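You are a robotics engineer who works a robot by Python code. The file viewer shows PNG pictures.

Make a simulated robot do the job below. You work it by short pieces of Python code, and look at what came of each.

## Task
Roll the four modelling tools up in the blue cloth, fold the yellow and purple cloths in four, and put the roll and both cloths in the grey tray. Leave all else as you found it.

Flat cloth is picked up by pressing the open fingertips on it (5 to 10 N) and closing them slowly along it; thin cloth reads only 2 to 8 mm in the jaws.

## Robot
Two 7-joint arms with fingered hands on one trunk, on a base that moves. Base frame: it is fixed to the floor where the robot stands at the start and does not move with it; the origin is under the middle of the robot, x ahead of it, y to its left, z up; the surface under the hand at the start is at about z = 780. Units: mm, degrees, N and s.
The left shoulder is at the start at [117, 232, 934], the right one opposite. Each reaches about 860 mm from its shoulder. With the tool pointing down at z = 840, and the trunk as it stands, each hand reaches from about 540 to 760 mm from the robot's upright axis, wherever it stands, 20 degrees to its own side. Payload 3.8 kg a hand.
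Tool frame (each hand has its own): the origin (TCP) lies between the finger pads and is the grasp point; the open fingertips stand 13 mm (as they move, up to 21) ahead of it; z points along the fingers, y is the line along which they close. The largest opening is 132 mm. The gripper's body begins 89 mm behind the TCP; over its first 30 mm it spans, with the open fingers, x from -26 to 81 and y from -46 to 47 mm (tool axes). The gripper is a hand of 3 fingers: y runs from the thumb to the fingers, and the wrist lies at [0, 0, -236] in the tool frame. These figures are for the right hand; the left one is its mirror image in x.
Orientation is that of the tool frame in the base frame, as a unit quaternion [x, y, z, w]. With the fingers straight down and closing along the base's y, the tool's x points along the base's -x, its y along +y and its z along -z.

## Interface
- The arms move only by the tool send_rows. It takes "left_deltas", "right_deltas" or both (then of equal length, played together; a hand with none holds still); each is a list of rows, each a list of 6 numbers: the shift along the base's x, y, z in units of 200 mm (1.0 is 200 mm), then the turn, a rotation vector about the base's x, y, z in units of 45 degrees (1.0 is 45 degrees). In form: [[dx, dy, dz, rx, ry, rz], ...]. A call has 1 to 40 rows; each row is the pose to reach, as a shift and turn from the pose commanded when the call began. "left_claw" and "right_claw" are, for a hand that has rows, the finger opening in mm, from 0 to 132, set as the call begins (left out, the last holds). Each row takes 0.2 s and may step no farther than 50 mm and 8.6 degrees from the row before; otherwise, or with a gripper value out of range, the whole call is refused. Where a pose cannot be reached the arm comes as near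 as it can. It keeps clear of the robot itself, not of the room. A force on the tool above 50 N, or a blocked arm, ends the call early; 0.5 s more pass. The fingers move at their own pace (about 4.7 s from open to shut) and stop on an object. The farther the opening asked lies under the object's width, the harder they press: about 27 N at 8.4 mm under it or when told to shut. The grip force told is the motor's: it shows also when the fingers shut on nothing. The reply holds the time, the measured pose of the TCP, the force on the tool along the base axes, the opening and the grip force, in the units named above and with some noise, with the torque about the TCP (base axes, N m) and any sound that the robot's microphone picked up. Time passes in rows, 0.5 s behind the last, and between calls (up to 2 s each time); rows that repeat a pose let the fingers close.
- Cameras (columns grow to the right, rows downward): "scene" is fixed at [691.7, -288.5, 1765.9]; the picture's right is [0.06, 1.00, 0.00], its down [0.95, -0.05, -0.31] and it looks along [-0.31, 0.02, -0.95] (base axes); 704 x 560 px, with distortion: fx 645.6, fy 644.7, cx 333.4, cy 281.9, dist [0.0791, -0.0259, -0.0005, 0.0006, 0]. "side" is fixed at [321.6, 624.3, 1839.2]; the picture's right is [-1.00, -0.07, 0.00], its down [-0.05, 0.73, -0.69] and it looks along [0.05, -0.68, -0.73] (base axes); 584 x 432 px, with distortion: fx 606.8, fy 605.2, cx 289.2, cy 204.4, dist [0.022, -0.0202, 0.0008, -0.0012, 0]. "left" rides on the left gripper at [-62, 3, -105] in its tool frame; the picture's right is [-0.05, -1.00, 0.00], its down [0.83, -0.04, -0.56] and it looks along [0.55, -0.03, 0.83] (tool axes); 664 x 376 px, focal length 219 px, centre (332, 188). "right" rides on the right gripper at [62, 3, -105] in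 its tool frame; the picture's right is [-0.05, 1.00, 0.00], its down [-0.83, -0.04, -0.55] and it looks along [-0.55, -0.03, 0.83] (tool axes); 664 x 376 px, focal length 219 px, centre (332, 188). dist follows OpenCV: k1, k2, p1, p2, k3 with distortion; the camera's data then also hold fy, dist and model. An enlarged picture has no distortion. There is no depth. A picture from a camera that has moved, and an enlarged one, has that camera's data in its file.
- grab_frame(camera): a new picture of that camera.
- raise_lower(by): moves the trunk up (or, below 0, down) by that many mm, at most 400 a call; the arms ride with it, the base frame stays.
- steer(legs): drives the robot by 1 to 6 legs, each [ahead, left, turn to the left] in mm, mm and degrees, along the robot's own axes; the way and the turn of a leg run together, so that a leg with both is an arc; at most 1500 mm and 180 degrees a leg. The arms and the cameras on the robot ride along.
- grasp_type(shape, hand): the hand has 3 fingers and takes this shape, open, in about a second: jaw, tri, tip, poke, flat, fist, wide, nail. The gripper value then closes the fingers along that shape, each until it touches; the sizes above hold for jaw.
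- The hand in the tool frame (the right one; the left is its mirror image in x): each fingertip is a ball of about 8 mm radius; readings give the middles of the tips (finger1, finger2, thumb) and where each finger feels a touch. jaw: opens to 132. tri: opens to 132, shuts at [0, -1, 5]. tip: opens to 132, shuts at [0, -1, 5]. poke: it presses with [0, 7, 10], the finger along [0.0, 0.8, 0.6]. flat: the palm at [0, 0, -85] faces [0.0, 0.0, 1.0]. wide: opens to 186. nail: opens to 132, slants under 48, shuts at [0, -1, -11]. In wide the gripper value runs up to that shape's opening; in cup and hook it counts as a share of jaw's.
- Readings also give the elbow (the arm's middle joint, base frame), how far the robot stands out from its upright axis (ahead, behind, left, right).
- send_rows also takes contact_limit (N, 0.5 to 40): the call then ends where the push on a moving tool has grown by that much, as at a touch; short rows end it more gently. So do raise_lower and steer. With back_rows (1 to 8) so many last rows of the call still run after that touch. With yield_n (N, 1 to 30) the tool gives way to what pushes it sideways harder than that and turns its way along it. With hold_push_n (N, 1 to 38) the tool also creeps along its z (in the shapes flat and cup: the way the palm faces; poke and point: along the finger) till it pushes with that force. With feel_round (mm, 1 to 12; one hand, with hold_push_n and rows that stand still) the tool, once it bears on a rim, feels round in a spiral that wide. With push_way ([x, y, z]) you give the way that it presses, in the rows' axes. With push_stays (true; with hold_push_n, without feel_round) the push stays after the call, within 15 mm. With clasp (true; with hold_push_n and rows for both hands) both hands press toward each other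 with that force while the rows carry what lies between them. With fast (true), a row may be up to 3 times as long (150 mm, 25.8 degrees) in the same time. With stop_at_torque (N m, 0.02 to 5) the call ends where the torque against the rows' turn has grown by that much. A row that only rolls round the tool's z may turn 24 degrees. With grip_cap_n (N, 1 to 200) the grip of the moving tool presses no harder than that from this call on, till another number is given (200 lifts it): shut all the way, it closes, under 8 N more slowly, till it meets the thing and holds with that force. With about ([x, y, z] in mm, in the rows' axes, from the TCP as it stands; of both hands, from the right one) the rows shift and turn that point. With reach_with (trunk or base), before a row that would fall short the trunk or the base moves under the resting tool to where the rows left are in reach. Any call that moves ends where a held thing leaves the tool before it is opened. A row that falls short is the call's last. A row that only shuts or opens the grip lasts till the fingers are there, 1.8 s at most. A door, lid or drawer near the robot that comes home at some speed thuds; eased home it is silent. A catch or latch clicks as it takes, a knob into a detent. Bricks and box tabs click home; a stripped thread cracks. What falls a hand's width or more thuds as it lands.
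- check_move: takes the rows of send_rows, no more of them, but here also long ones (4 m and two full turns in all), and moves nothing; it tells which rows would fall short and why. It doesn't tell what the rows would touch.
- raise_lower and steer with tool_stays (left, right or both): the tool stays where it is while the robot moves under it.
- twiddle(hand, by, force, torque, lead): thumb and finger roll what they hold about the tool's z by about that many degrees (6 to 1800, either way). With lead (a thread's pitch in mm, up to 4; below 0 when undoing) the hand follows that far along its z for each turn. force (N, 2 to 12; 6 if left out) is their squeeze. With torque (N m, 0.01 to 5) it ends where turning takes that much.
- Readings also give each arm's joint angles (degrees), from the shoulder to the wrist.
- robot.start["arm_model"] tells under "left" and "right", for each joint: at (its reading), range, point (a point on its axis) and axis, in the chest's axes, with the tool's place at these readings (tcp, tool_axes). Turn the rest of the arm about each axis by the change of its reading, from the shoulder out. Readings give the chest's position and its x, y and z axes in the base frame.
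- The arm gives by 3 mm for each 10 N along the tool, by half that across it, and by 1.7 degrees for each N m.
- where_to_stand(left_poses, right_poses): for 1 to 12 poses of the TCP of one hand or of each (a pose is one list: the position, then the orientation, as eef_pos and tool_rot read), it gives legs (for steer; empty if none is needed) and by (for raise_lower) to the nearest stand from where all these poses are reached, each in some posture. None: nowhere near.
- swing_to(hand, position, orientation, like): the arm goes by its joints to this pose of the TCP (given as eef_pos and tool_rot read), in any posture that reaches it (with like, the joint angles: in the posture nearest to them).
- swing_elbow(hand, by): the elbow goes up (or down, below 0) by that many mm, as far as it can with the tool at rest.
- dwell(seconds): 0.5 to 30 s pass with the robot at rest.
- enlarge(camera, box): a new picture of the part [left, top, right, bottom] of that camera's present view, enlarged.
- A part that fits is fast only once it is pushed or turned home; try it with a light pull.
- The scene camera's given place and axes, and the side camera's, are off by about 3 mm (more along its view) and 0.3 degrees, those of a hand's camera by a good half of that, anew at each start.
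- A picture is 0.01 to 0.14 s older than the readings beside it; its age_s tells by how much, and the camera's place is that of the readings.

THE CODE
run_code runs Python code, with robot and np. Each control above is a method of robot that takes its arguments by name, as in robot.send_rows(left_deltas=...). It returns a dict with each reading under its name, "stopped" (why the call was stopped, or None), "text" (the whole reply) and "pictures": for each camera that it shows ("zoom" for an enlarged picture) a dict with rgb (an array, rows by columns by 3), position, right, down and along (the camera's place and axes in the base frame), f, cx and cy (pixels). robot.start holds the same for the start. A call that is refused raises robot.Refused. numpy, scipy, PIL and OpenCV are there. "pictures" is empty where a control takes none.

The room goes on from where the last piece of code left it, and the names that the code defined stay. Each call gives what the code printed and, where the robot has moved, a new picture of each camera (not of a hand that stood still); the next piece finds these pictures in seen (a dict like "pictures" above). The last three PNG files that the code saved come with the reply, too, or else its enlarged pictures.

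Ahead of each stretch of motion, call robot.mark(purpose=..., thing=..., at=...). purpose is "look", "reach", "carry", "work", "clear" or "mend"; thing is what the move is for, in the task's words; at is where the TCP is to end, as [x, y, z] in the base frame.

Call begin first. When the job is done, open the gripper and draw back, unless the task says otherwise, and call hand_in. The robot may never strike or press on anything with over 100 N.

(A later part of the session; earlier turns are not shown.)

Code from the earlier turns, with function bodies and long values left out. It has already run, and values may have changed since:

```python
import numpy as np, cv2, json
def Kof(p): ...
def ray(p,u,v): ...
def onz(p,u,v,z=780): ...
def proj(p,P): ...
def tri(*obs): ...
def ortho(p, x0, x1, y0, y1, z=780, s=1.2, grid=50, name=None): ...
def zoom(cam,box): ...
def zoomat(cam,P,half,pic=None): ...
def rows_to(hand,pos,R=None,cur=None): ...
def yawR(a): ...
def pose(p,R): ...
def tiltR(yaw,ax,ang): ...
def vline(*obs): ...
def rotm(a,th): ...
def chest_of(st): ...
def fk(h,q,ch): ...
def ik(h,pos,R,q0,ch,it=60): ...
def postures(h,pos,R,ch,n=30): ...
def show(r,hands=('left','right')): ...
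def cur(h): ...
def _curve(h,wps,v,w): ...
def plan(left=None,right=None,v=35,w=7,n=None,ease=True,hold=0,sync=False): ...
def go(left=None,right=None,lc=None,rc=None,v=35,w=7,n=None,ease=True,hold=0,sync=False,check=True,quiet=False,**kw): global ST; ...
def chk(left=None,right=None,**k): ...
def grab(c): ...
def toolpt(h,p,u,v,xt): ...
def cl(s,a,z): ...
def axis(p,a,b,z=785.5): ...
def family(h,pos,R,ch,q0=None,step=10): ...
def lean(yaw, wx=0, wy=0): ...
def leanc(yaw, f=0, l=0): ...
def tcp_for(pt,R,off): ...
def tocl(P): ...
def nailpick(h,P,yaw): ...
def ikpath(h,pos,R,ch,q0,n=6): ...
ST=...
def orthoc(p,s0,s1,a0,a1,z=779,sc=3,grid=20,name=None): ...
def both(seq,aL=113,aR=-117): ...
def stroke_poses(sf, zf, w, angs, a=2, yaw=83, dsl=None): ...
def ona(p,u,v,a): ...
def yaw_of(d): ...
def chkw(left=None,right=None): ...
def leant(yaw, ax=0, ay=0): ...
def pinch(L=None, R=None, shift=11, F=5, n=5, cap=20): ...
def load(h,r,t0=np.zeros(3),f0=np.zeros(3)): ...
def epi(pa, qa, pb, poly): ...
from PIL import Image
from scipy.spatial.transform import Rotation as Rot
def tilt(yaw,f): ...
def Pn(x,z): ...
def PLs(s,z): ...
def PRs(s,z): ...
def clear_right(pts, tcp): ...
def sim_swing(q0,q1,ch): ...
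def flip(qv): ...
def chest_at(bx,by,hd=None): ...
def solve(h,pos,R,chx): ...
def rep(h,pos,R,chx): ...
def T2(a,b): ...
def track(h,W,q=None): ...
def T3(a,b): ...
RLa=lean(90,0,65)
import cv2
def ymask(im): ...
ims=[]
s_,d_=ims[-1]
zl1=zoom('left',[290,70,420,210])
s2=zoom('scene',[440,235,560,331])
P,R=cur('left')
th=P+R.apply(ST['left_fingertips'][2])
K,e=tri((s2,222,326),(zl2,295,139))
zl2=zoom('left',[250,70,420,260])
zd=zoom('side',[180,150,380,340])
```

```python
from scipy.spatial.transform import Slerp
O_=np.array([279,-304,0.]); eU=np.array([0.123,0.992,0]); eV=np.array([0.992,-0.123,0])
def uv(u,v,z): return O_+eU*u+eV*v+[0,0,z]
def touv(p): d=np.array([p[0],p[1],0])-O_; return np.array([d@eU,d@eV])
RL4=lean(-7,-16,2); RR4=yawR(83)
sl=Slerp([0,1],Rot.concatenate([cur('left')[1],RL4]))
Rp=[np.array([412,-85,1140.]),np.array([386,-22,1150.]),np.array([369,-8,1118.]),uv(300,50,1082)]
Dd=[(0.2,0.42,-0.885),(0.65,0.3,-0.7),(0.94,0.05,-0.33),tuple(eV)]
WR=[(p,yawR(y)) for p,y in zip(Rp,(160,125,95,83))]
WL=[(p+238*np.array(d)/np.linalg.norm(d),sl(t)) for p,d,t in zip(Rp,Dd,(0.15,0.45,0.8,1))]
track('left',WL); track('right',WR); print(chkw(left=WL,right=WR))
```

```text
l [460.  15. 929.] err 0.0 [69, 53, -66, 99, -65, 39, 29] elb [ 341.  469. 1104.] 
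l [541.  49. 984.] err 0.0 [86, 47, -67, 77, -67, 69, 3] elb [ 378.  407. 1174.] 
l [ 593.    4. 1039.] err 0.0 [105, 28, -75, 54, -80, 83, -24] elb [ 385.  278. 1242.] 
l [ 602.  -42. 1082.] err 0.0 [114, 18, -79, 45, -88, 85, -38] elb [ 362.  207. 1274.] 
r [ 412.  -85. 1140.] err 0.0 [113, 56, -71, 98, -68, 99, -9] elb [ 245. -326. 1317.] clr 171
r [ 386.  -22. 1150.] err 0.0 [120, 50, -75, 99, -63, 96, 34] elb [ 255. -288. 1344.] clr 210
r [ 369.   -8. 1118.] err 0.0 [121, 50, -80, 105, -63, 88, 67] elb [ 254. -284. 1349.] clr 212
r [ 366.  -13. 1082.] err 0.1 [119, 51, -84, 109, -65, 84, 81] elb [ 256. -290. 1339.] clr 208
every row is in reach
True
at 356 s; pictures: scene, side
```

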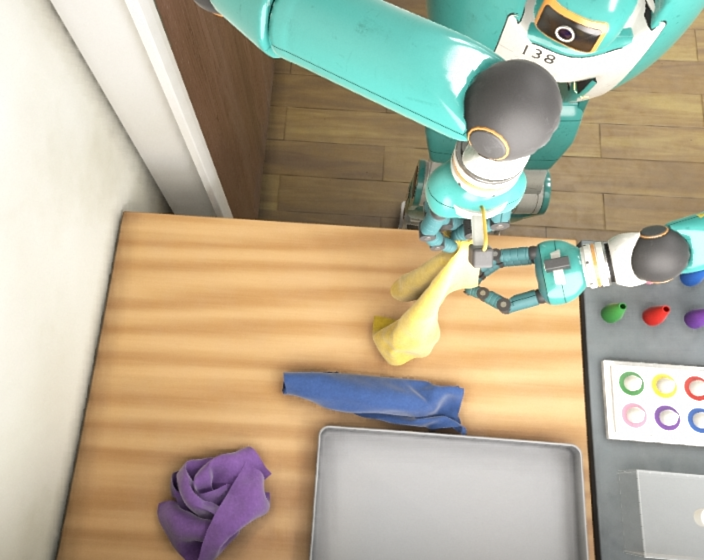

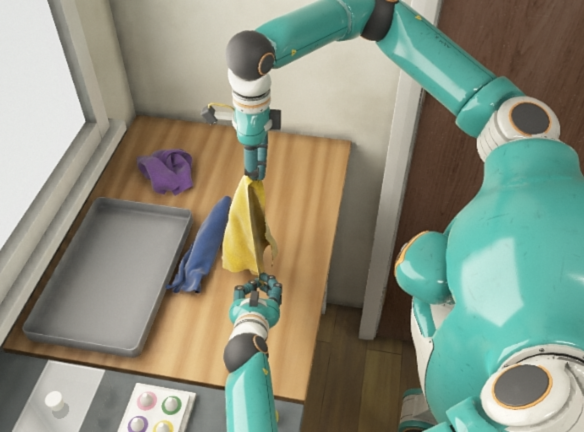

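```python
robot.mark(purpose="work",thing="yellow cloth",at=[602,-42,1082])
r=go(left=WL,right=WR,v=24,w=7,sync=True)
zd=zoom('side',[90,130,380,400]); Image.fromarray(zd['rgb']).save('/tmp/c.png')
```

```text
t 360.3 stopped None
left pos [601.9, -41.7, 1082.4] z [ 0.27 -0.04 -0.96] y [ 0.12  0.99 -0.  ] w 0.0 gf 20.1 F [-0.1, -0.2, -0.3] elb [363.0, 207.1, 1273.0] q [115, 18, -79, 45, -88, 86, -37]
right pos [365.4, -12.2, 1081.4] z [-0. -0. -1.] y [-0.99  0.12  0.  ] w 0.0 gf 20.3 F [-0.4, 0.0, 0.0] elb [256.9, -289.2, 1340.0] q [120, 51, -84, 109, -65, 83, 80]
  >> ["left joints allow a turn about the tool's z of: [130.0, -210.0]", "right joints allow a turn about the tool's z of: [130.0, -260.0]", 'stops so far: 2']
at 360 s; pictures: scene, right, left, side, c.png
```

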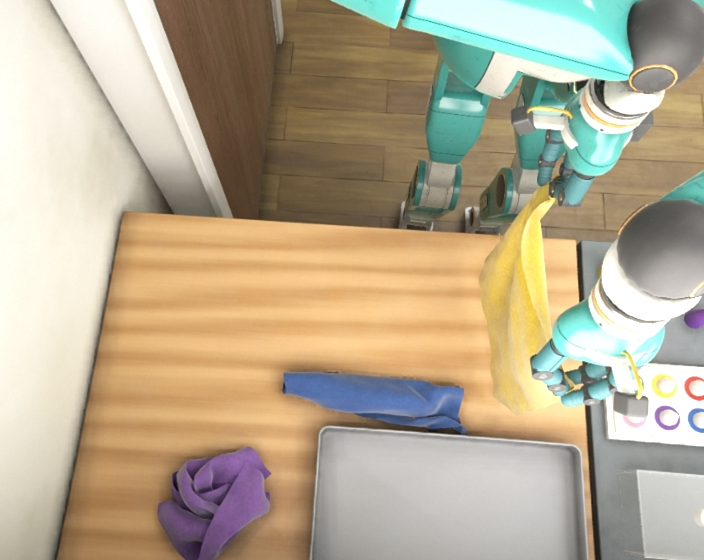

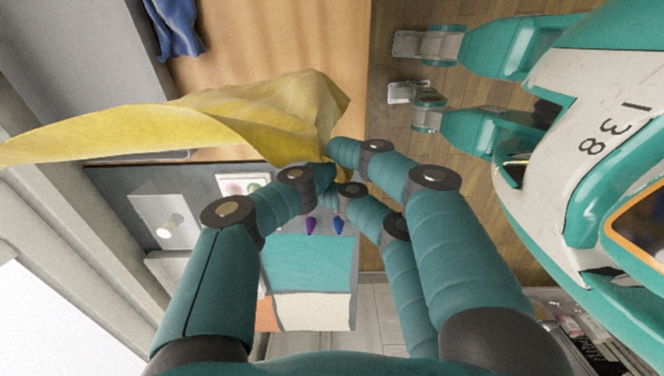

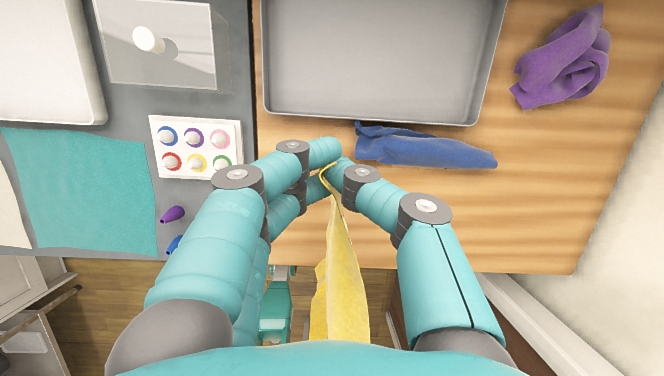

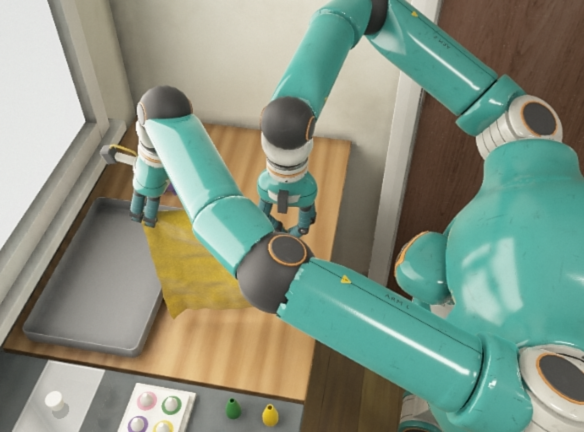

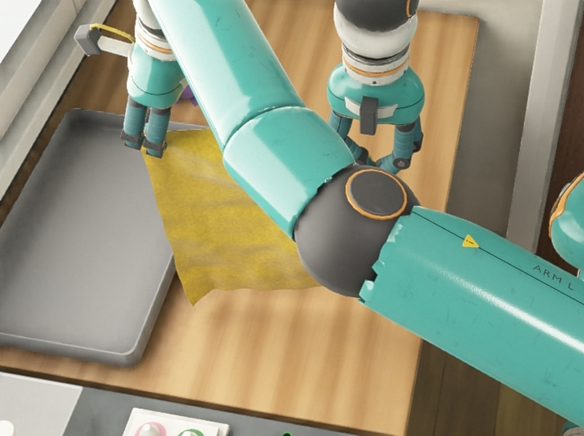

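```python
zs=zoom('scene',[440,170,640,430]); Image.fromarray(zs['rgb']).save('/tmp/a.png')
zd=zoom('side',[130,190,330,340]); Image.fromarray(zd['rgb']).save('/tmp/b.png')
zr=zoom('right',[120,30,400,200]); Image.fromarray(zr['rgb']).save('/tmp/c.png')
```

```text
at 361 s; pictures: a.png, b.png, c.png
```

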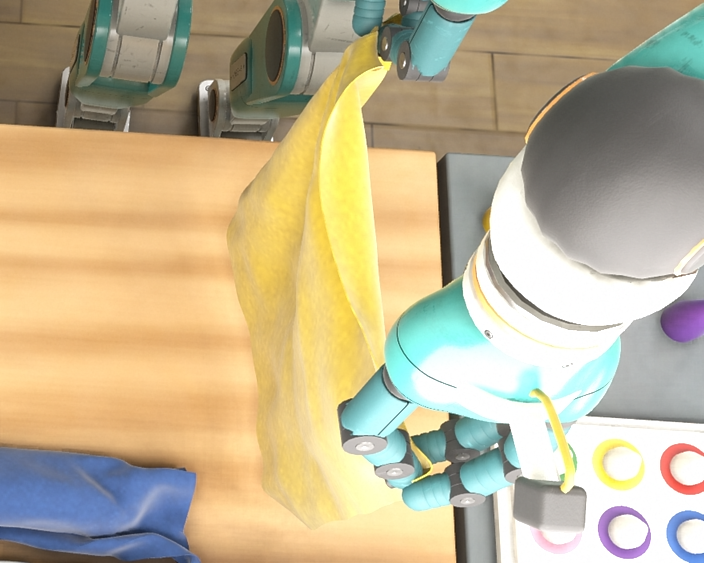

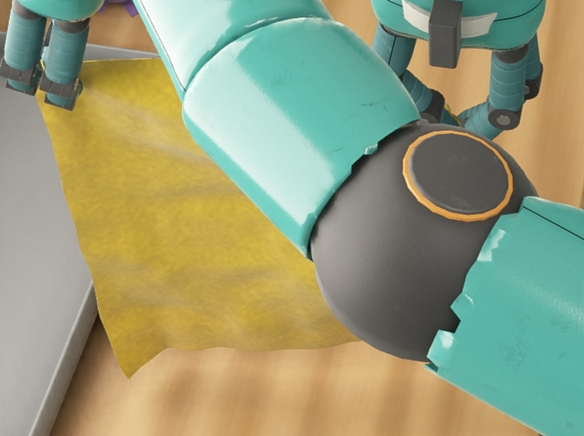

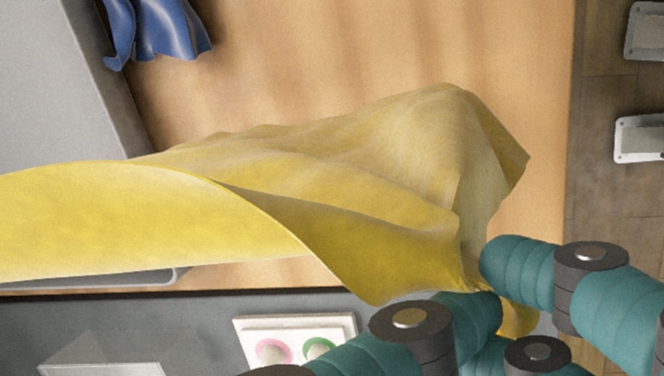

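```python
def pair(u,z,v0=49,L=239,dzR=-6): return uv(u,v0+L,z),uv(u,v0,z+dzR)
path=[(350,1078),(398,1060),(397,1034),(368,1008),(328,968),(295,932),(272,908)]
WL=[(pair(u,z)[0],RL4) for u,z in path]; WR=[(pair(u,z)[1],RR4) for u,z in path]
print(chkw(left=WL,right=WR))
r=go(left=WL[:2],right=WR[:2],v=16,sync=True,hold=2)
zs=zoom('scene',[480,200,704,440]); Image.fromarray(zs['rgb']).save('/tmp/a.png')
zd=zoom('side',[110,250,330,415]); Image.fromarray(zd['rgb']).save('/tmp/b.png')
```

```text
every row is in reach
True
t 363.5 stopped None
left pos [613.4, 54.9, 1059.4] z [ 0.27 -0.03 -0.96] y [0.12 0.99 0.  ] w 0.0 gf 20.2 F [-0.1, 0.0, -0.3] elb [382.2, 310.0, 1269.0] q [108, 35, -80, 66, -90, 83, -35]
right pos [376.4, 84.5, 1054.7] z [ 0. -0. -1.] y [-0.99  0.12 -0.  ] w 0.0 gf 20.2 F [-0.2, -0.2, -0.1] elb [292.1, -199.1, 1331.1] q [121, 33, -86, 98, -66, 80, 86]
  >> ["left joints allow a turn about the tool's z of: [130.0, -200.0]", "right joints allow a turn about the tool's z of: [140.0, -260.0]", 'stops so far: 2']
at 364 s; pictures: scene, right, left, side, a.png, b.png
```

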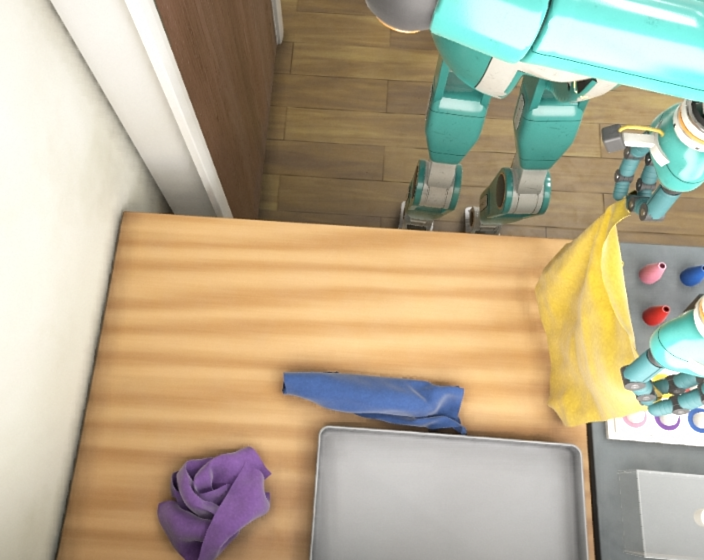

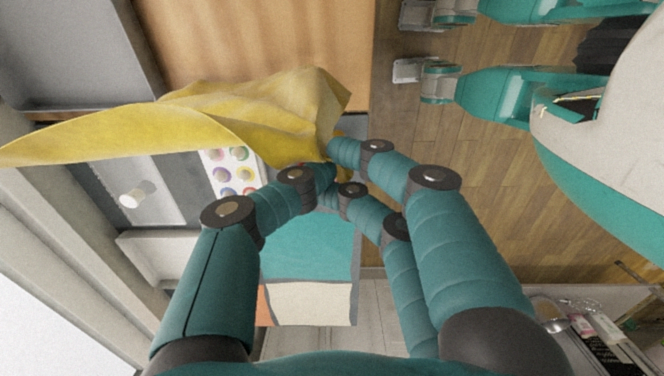

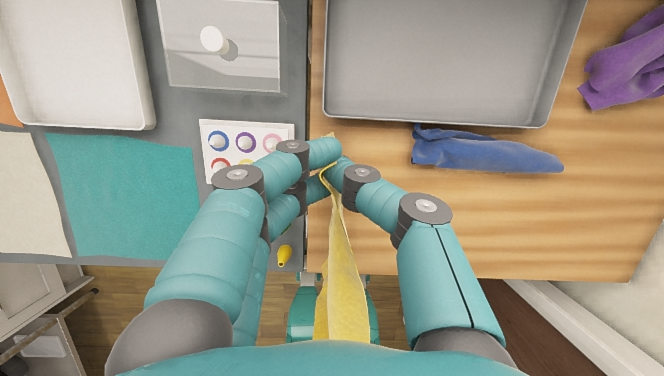

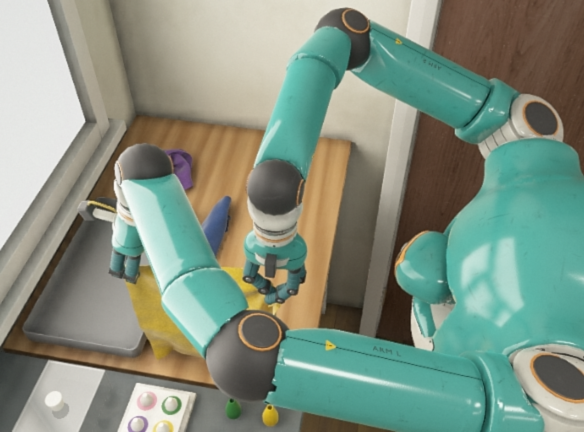

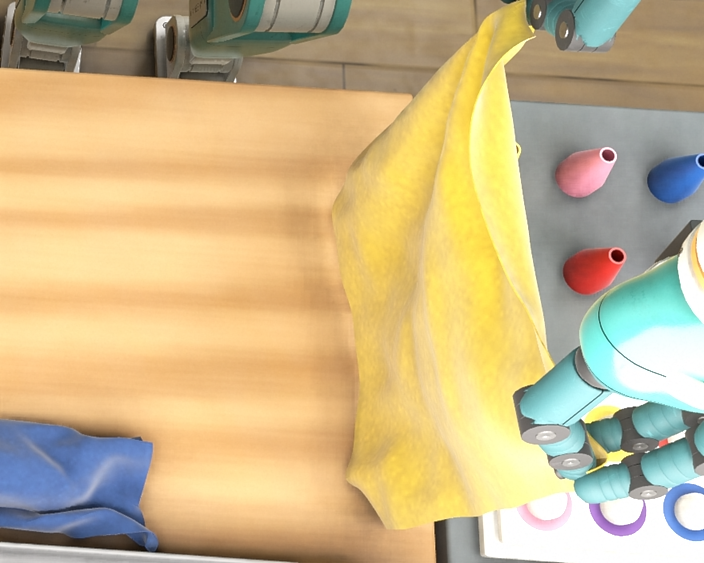

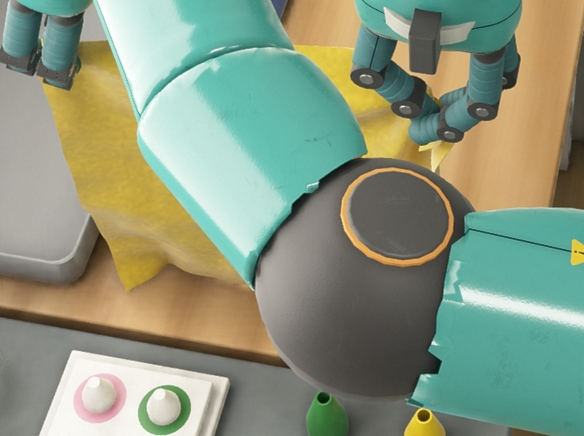

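```python
P,e=tri((zs,388,528),(zd,128,290)); print(P,e,touv(P))
r=go(left=WL[2:],right=WR[2:],v=14,sync=True)
zs=zoom('scene',[430,200,654,440]); Image.fromarray(zs['rgb']).save('/tmp/a.png')
zd=zoom('side',[110,250,330,415]); Image.fromarray(zd['rgb']).save('/tmp/b.png')
```

```text
[614.3  58.7 781.9] [1.7, 1.7] [401.0403 288.0055]
t 369.2 stopped None
left pos [598.1, -69.4, 907.9] z [ 0.27 -0.04 -0.96] y [ 0.13  0.99 -0.  ] w 0.0 gf 20.3 F [0.1, 0.1, -0.3] elb [359.8, 180.1, 1177.0] q [100, 8, -84, 40, -96, 72, -34]
right pos [361.0, -40.5, 901.7] z [ 0.    0.01 -1.  ] y [-0.99  0.12 -0.  ] w 0.0 gf 20.5 F [-0.4, -0.1, 0.0] elb [279.1, -303.1, 1259.9] q [105, 48, -99, 116, -87, 65, 86]
  >> ["left joints allow a turn about the tool's z of: [130.0, -200.0]", "right joints allow a turn about the tool's z of: [120.0, -250.0]", 'stops so far: 2']
at 369 s; pictures: scene, right, left, side, a.png, b.png
```

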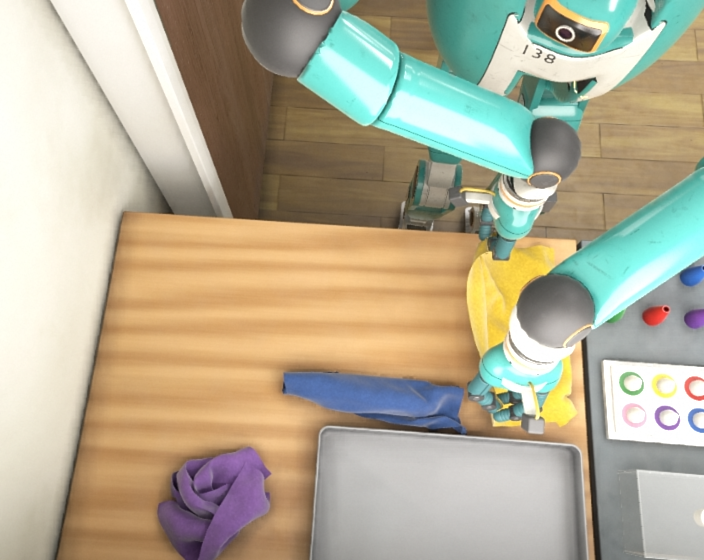

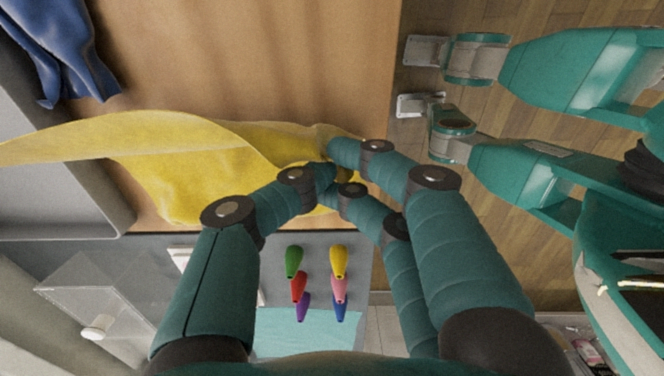

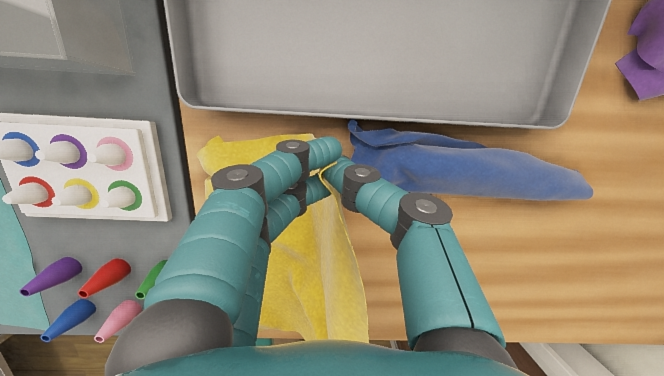

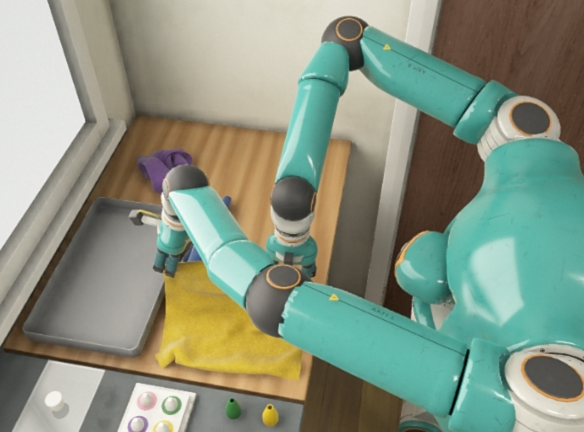

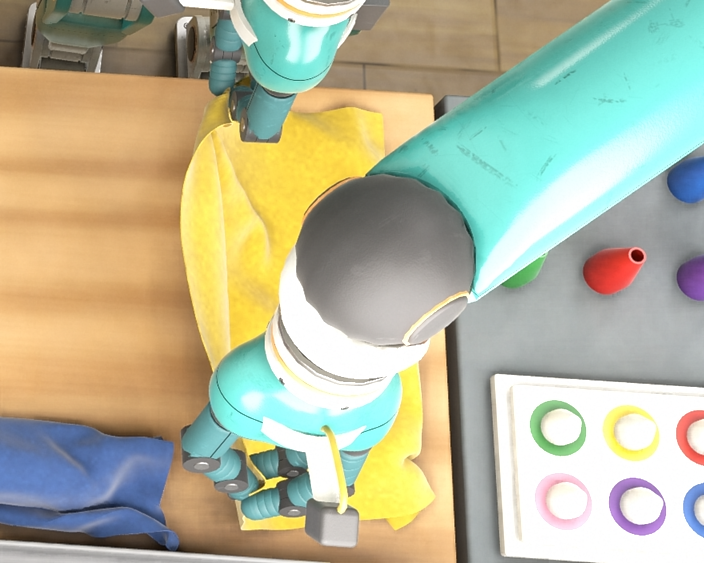

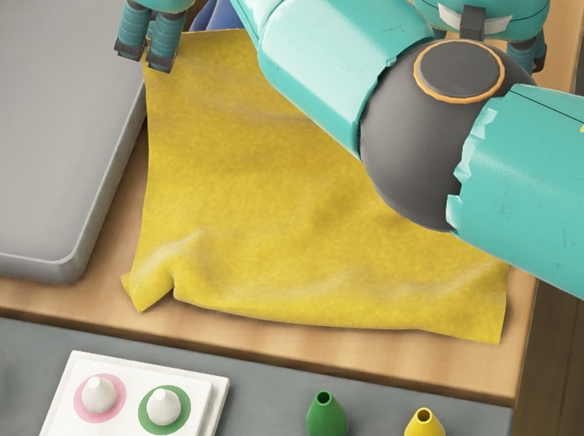

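```python
def ortho_uv(p,u0,u1,v0,v1,z=782,s=3,grid=20,name=None,off=(0,0)):
    W_=int((u1-u0)*s); H_=int((v1-v0)*s)
    uu,vv=np.meshgrid(u0+np.arange(W_)/s,v0+np.arange(H_)/s)
    X=O_[0]+eU[0]*uu+eV[0]*vv-off[0]; Y=O_[1]+eU[1]*uu+eV[1]*vv-off[1]
    D=np.stack([X,Y,np.full_like(X,z)],-1)-np.array(p['position'])
    a=D@np.array(p['along']); mx=p['cx']+p['f']*(D@np.array(p['right']))/a; my=p['cy']+p.get('fy',p['f'])*(D@np.array(p['down']))/a
    mx[a<=0]=-1
    im=cv2.remap(np.ascontiguousarray(p['rgb']),mx.astype(np.float32),my.astype(np.float32),cv2.INTER_CUBIC)
    ov=im.copy()
    for u in range(int(np.ceil(u0/grid))*grid,int(u1),grid): cv2.line(ov,(int((u-u0)*s),0),(int((u-u0)*s),H_),(255,255,255),1)
    for v in range(int(np.ceil(v0/grid))*grid,int(v1),grid): cv2.line(ov,(0,int((v-v0)*s)),(W_,int((v-v0)*s)),(255,255,255),1)
    im=cv2.addWeighted(im,0.7,ov,0.3,0)
    for u in range(int(np.ceil(u0/grid))*grid,int(u1),grid): cv2.putText(im,str(u),(int((u-u0)*s)+1,12),cv2.FONT_HERSHEY_SIMPLEX,0.42,(0,0,0),1,cv2.LINE_AA)
    for v in range(int(np.ceil(v0/grid))*grid,int(v1),grid): cv2.putText(im,str(v),(1,int((v-v0)*s)-2),cv2.FONT_HERSHEY_SIMPLEX,0.42,(0,0,0),1,cv2.LINE_AA)
    if name: Image.fromarray(im).save(name)
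    return im
SO=(3.5,0); DO=(-2,7)
a=ortho_uv(zs,230,450,-10,330,z=783,off=SO); b=ortho_uv(zd,230,450,-10,330,z=783,off=DO)
Image.fromarray(np.hstack([a,b])).save('/tmp/a.png')
```

```text
at 369 s; pictures: a.png
```

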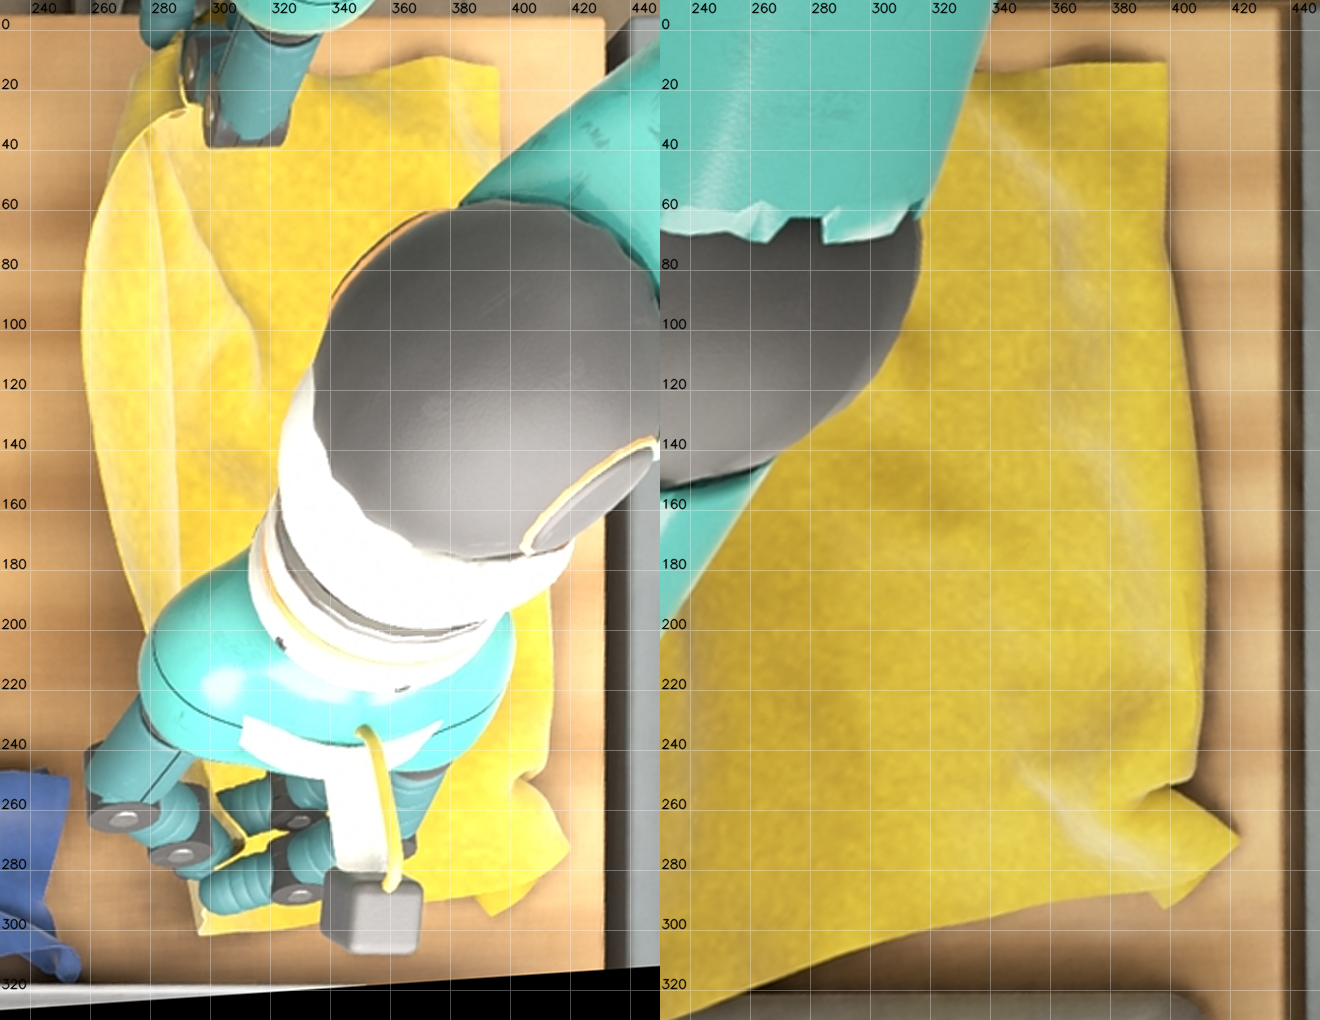

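```python
robot.mark(purpose="mend",thing="yellow cloth",at=[613,57,1092])
path=[(310,950,105),(360,1010,135),(395,1060,160),(400,1095,173)]
WL=[(pair(u,z,v0=46,L=242)[0],RL4) for u,z,y in path]; WR=[(pair(u,z,v0=46,L=242,dzR=-10)[1],yawR(y)) for u,z,y in path]
print(chkw(left=WL,right=WR))
r=go(left=WL,right=WR,v=18,sync=True)
```

```text
every row is in reach
True
t 372.8 stopped None
left pos [613.3, 57.0, 1095.3] z [ 0.27 -0.03 -0.96] y [0.12 0.99 0.  ] w 0.0 gf 19.9 F [0.0, -0.1, -0.5] elb [378.0, 305.9, 1285.0] q [111, 35, -78, 64, -88, 86, -36]
right pos [373.8, 87.3, 1085.3] z [ 0. -0. -1.] y [-0.12 -0.99  0.  ] w 0.0 gf 19.7 F [-0.2, -0.2, -0.3] elb [296.1, -201.0, 1320.8] q [118, 33, -77, 96, -68, 88, -3]
  >> ["left joints allow a turn about the tool's z of: [130.0, -210.0]", "right joints allow a turn about the tool's z of: [230.0, -170.0]", 'stops so far: 2']
at 373 s; pictures: scene, right, left, side
```

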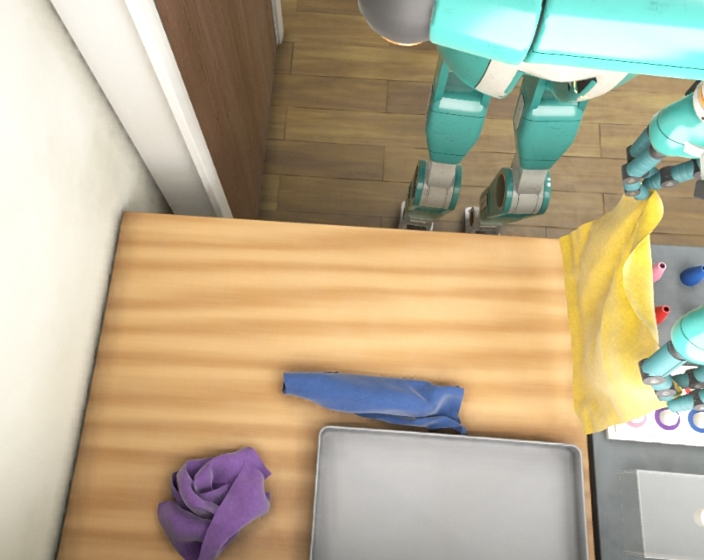

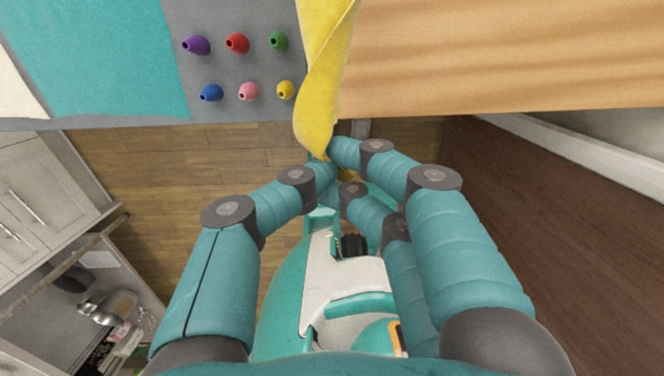

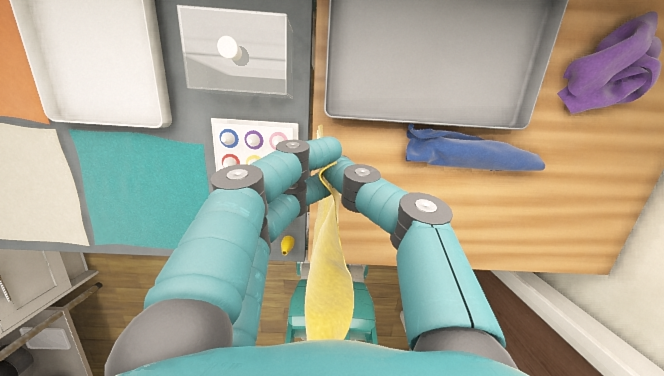

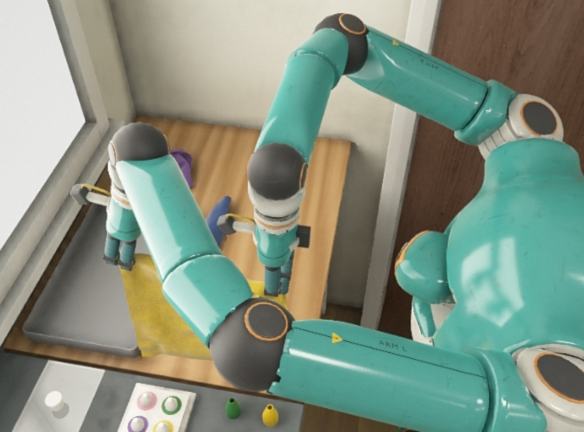

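```python
zs=zoom('scene',[480,200,704,440]); Image.fromarray(zs['rgb']).save('/tmp/a.png')
zd=zoom('side',[110,230,330,395]); Image.fromarray(zd['rgb']).save('/tmp/b.png')
l=grab('left'); p=grab('right'); Image.fromarray(np.vstack([l['rgb'],p['rgb']])).save('/tmp/c.png')
```

```text
at 374 s; pictures: a.png, b.png, c.png
```

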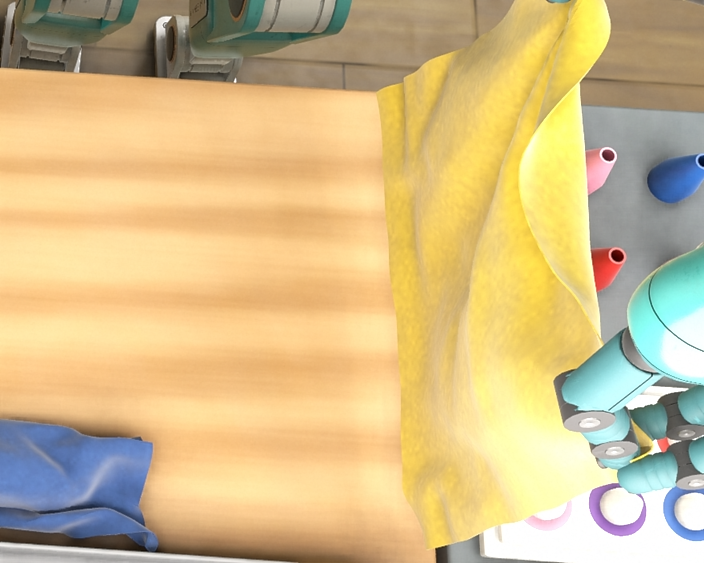

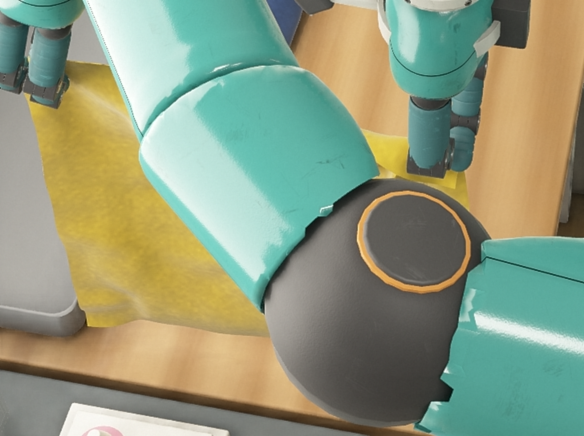

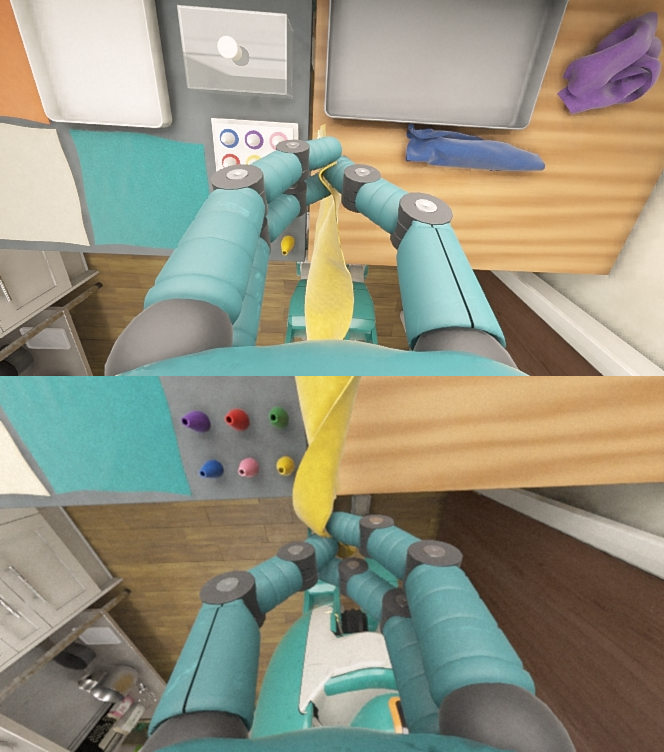

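```python
P,e=tri((zs,428,548),(zd,89,326)); print(P,e,touv(P))
for z_ in (805,815,825,835): print(z_,touv(onz(zs,428,548,z_)+[3.5,0,0]).round(0),touv(onz(zs,400,400,z_)+[3.5,0,0]).round(0),touv(onz(zs,378,92,z_)+[3.5,0,0]).round(0),'| side',touv(onz(zd,89,326,z_)+[-2,7,0]).round(0),touv(onz(zd,260,335,z_)+[-2,7,0]).round(0))
```

```text
[632.1  67.9 820.9] [0.2, 0.2] [412.3561 304.5315]
805 [418. 306.] [405. 215.] [400.   5.] | side [411. 308.] [395. 185.]
815 [415. 307.] [402. 217.] [397.   9.] | side [416. 304.] [400. 183.]
825 [411. 308.] [398. 219.] [393.  13.] | side [421. 300.] [405. 180.]
835 [407. 309.] [395. 221.] [390.  18.] | side [426. 297.] [410. 178.]
at 374 s; pictures: none, as the robot has not moved
```

```python
robot.mark(purpose="work",thing="yellow cloth",at=[598,-62,925])
RR5=yawR(173)
def pr(u,z,duR=6,v0=46,L=242,dzR=-8): return uv(u,v0+L,z),uv(u+duR,v0,z+dzR)
path=[(428,1080),(428,1070),(415,1056),(377,1027),(325,975),(277,925)]
WL=[(pr(u,z)[0],RL4) for u,z in path]; WR=[(pr(u,z,duR=d)[1],RR5) for (u,z),d in zip(path,(8,12,12,10,5,0))]
r=go(left=WL,right=WR,v=13,sync=True)
zs=zoom('scene',[430,200,654,440]); zd=zoom('side',[110,250,330,415]); Image.fromarray(zd['rgb']).save('/tmp/b.png')
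a=ortho_uv(zs,230,450,-10,330,z=783,off=SO); b=ortho_uv(zd,230,450,-10,330,z=783,off=DO)
Image.fromarray(np.hstack([a,b])).save('/tmp/a.png')
```

```text
t 379.1 stopped None
left pos [599.2, -64.4, 924.6] z [ 0.28 -0.04 -0.96] y [ 0.12  0.99 -0.  ] w 0.0 gf 19.9 F [0.0, -0.2, -0.7] elb [365.1, 189.0, 1187.1] q [102, 10, -84, 44, -96, 73, -33]
right pos [358.7, -35.3, 916.9] z [ 0. -0. -1.] y [-0.12 -0.99  0.  ] w 0.0 gf 19.9 F [-0.4, 0.1, 0.1] elb [279.1, -311.1, 1238.0] q [100, 48, -90, 116, -88, 73, -3]
  >> ["left joints allow a turn about the tool's z of: [140.0, -200.0]", "right joints allow a turn about the tool's z of: [170.0, -170.0]", 'stops so far: 2']
at 379 s; pictures: scene, right, left, side, b.png, a.png
```

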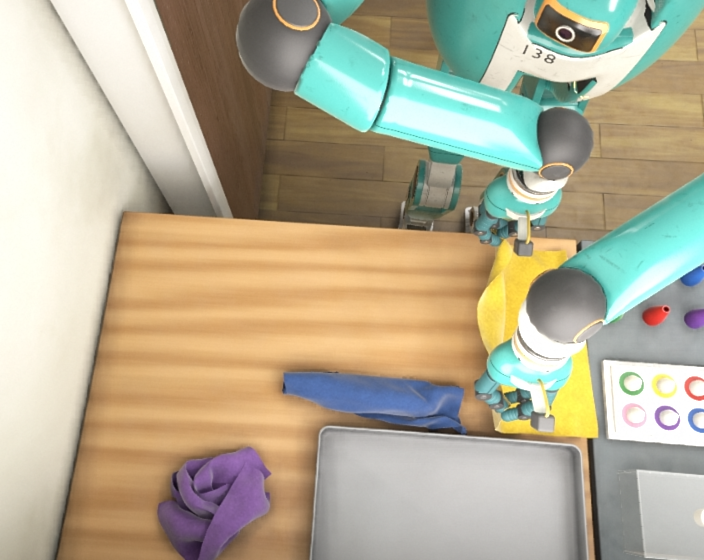

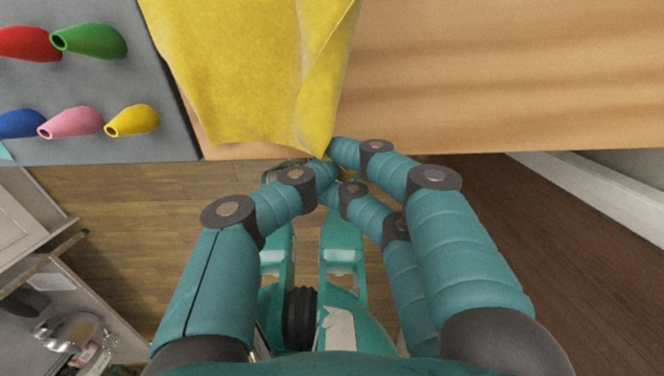

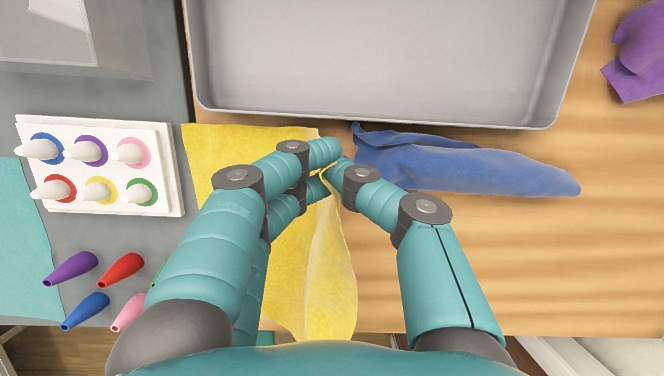

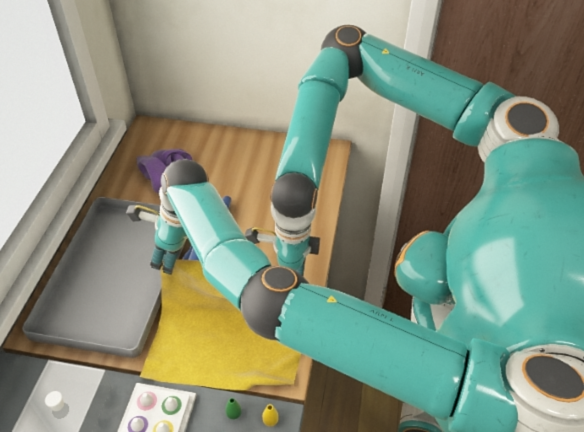

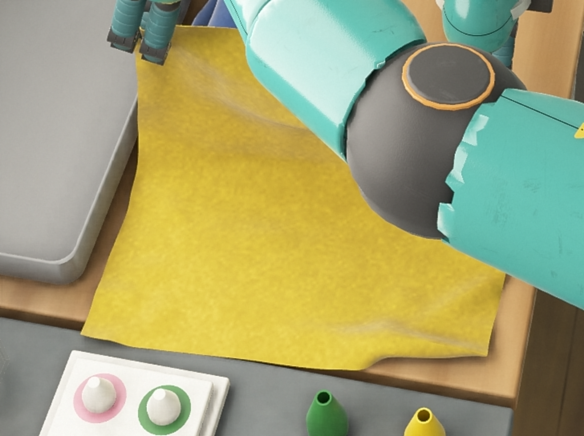

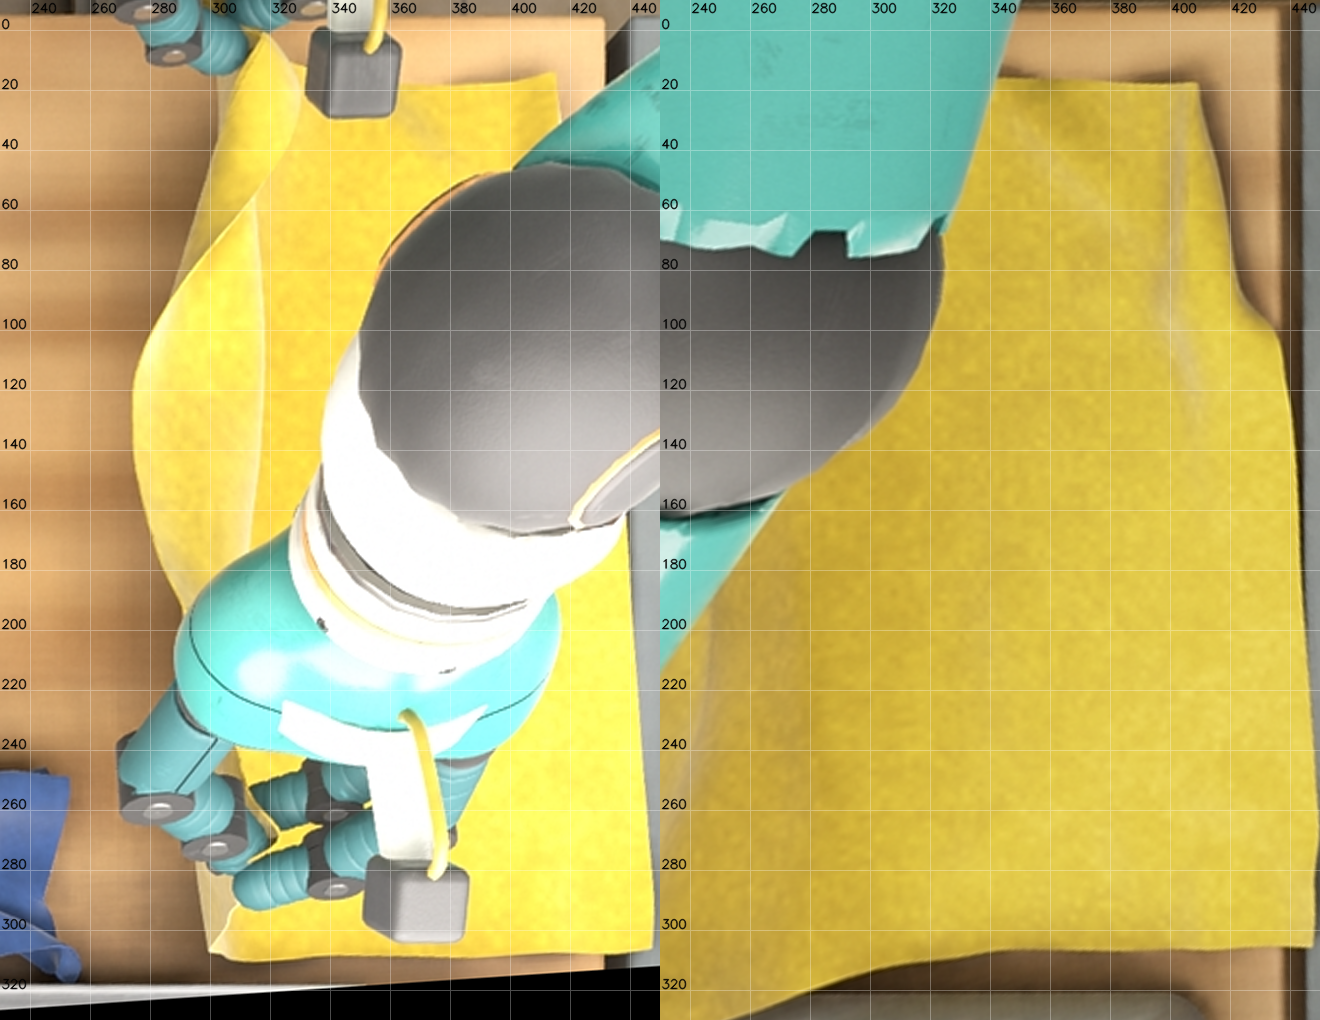

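```python
import inspect
print(cur('left'),cur('right'))
print(ST.keys())
```

```text
(array([599.2, -64.4, 924.6]), Rotation.from_matrix(array([[-0.95168   ,  0.12334494,  0.28123157],
                            [ 0.1176273 ,  0.99236116, -0.0371906 ],
                            [-0.28367056, -0.00231304, -0.95891901]]))) (array([358.7, -35.3, 916.9]), Rotation.from_matrix(array([[ 0.99279516, -0.1198092 ,  0.00187674],
                            [-0.1198052 , -0.99279516, -0.00211683],
                            [ 0.00211683,  0.00187674, -0.999996  ]])))
dict_keys(['stopped', 'text', 't', 'left_eef_pos', 'left_tool_rot', 'left_wrist_force', 'left_torque', 'left_gripper_width', 'left_grasp_force', 'left_shape', 'left_fingertips', 'left_joint angles', 'left_elbow', 'right_eef_pos', 'right_tool_rot', 'right_wrist_force', 'right_torque', 'right_gripper_width', 'right_grasp_force', 'right_shape', 'right_fingertips', 'right_joint angles', 'right_elbow', 'right hand out of reach, approached as far as the arm can', 'trunk travel left (down, up)', 'robot x, y, heading', 'stands out', 'chest position', 'chest axes', 'pictures', "left joints allow a turn about the tool's z of", 'stops so far', 'stopped in leg 1', 'left_mean force', 'right_mean force', "right joints allow a turn about the tool's z of", 'left_touch', 'stopped in row 7 (left hand)', 'right_touch', 'stopped in row 3 (right hand)', 'stopped in row 4 (left hand)', 'stopped in row 8 (left hand)', 'stopped in row 9 (left hand)', 'stopped in row 3 (left hand)', 'stopped in row 5 (left hand)'])
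at 379 s; pictures: none, as the robot has not moved
```

```python
sc=grab('scene'); sd=grab('side'); lc_=grab('left'); rc_=grab('right')
z1=zoom('scene',[260,20,560,300]); z2=zoom('side',[100,150,330,380])
a=Image.fromarray(z1['rgb']); b=Image.fromarray(z2['rgb'])
print(a.size,b.size)
W=Image.new('RGB',(1400,760))
W.paste(Image.fromarray(sc['rgb']),(0,0)); W.paste(Image.fromarray(sd['rgb']),(710,0))
W.save('a.png')
W=Image.new('RGB',(a.size[0]+b.size[0],max(a.size[1],b.size[1]))); W.paste(a,(0,0)); W.paste(b,(a.size[0],0)); W.save('b.png')
W=Image.new('RGB',(1330,376)); W.paste(Image.fromarray(lc_['rgb']),(0,0)); W.paste(Image.fromarray(rc_['rgb']),(666,0)); W.save('c.png')
```

```text
(704, 563) (584, 436)
at 379 s; pictures: a.png, b.png, c.png
```

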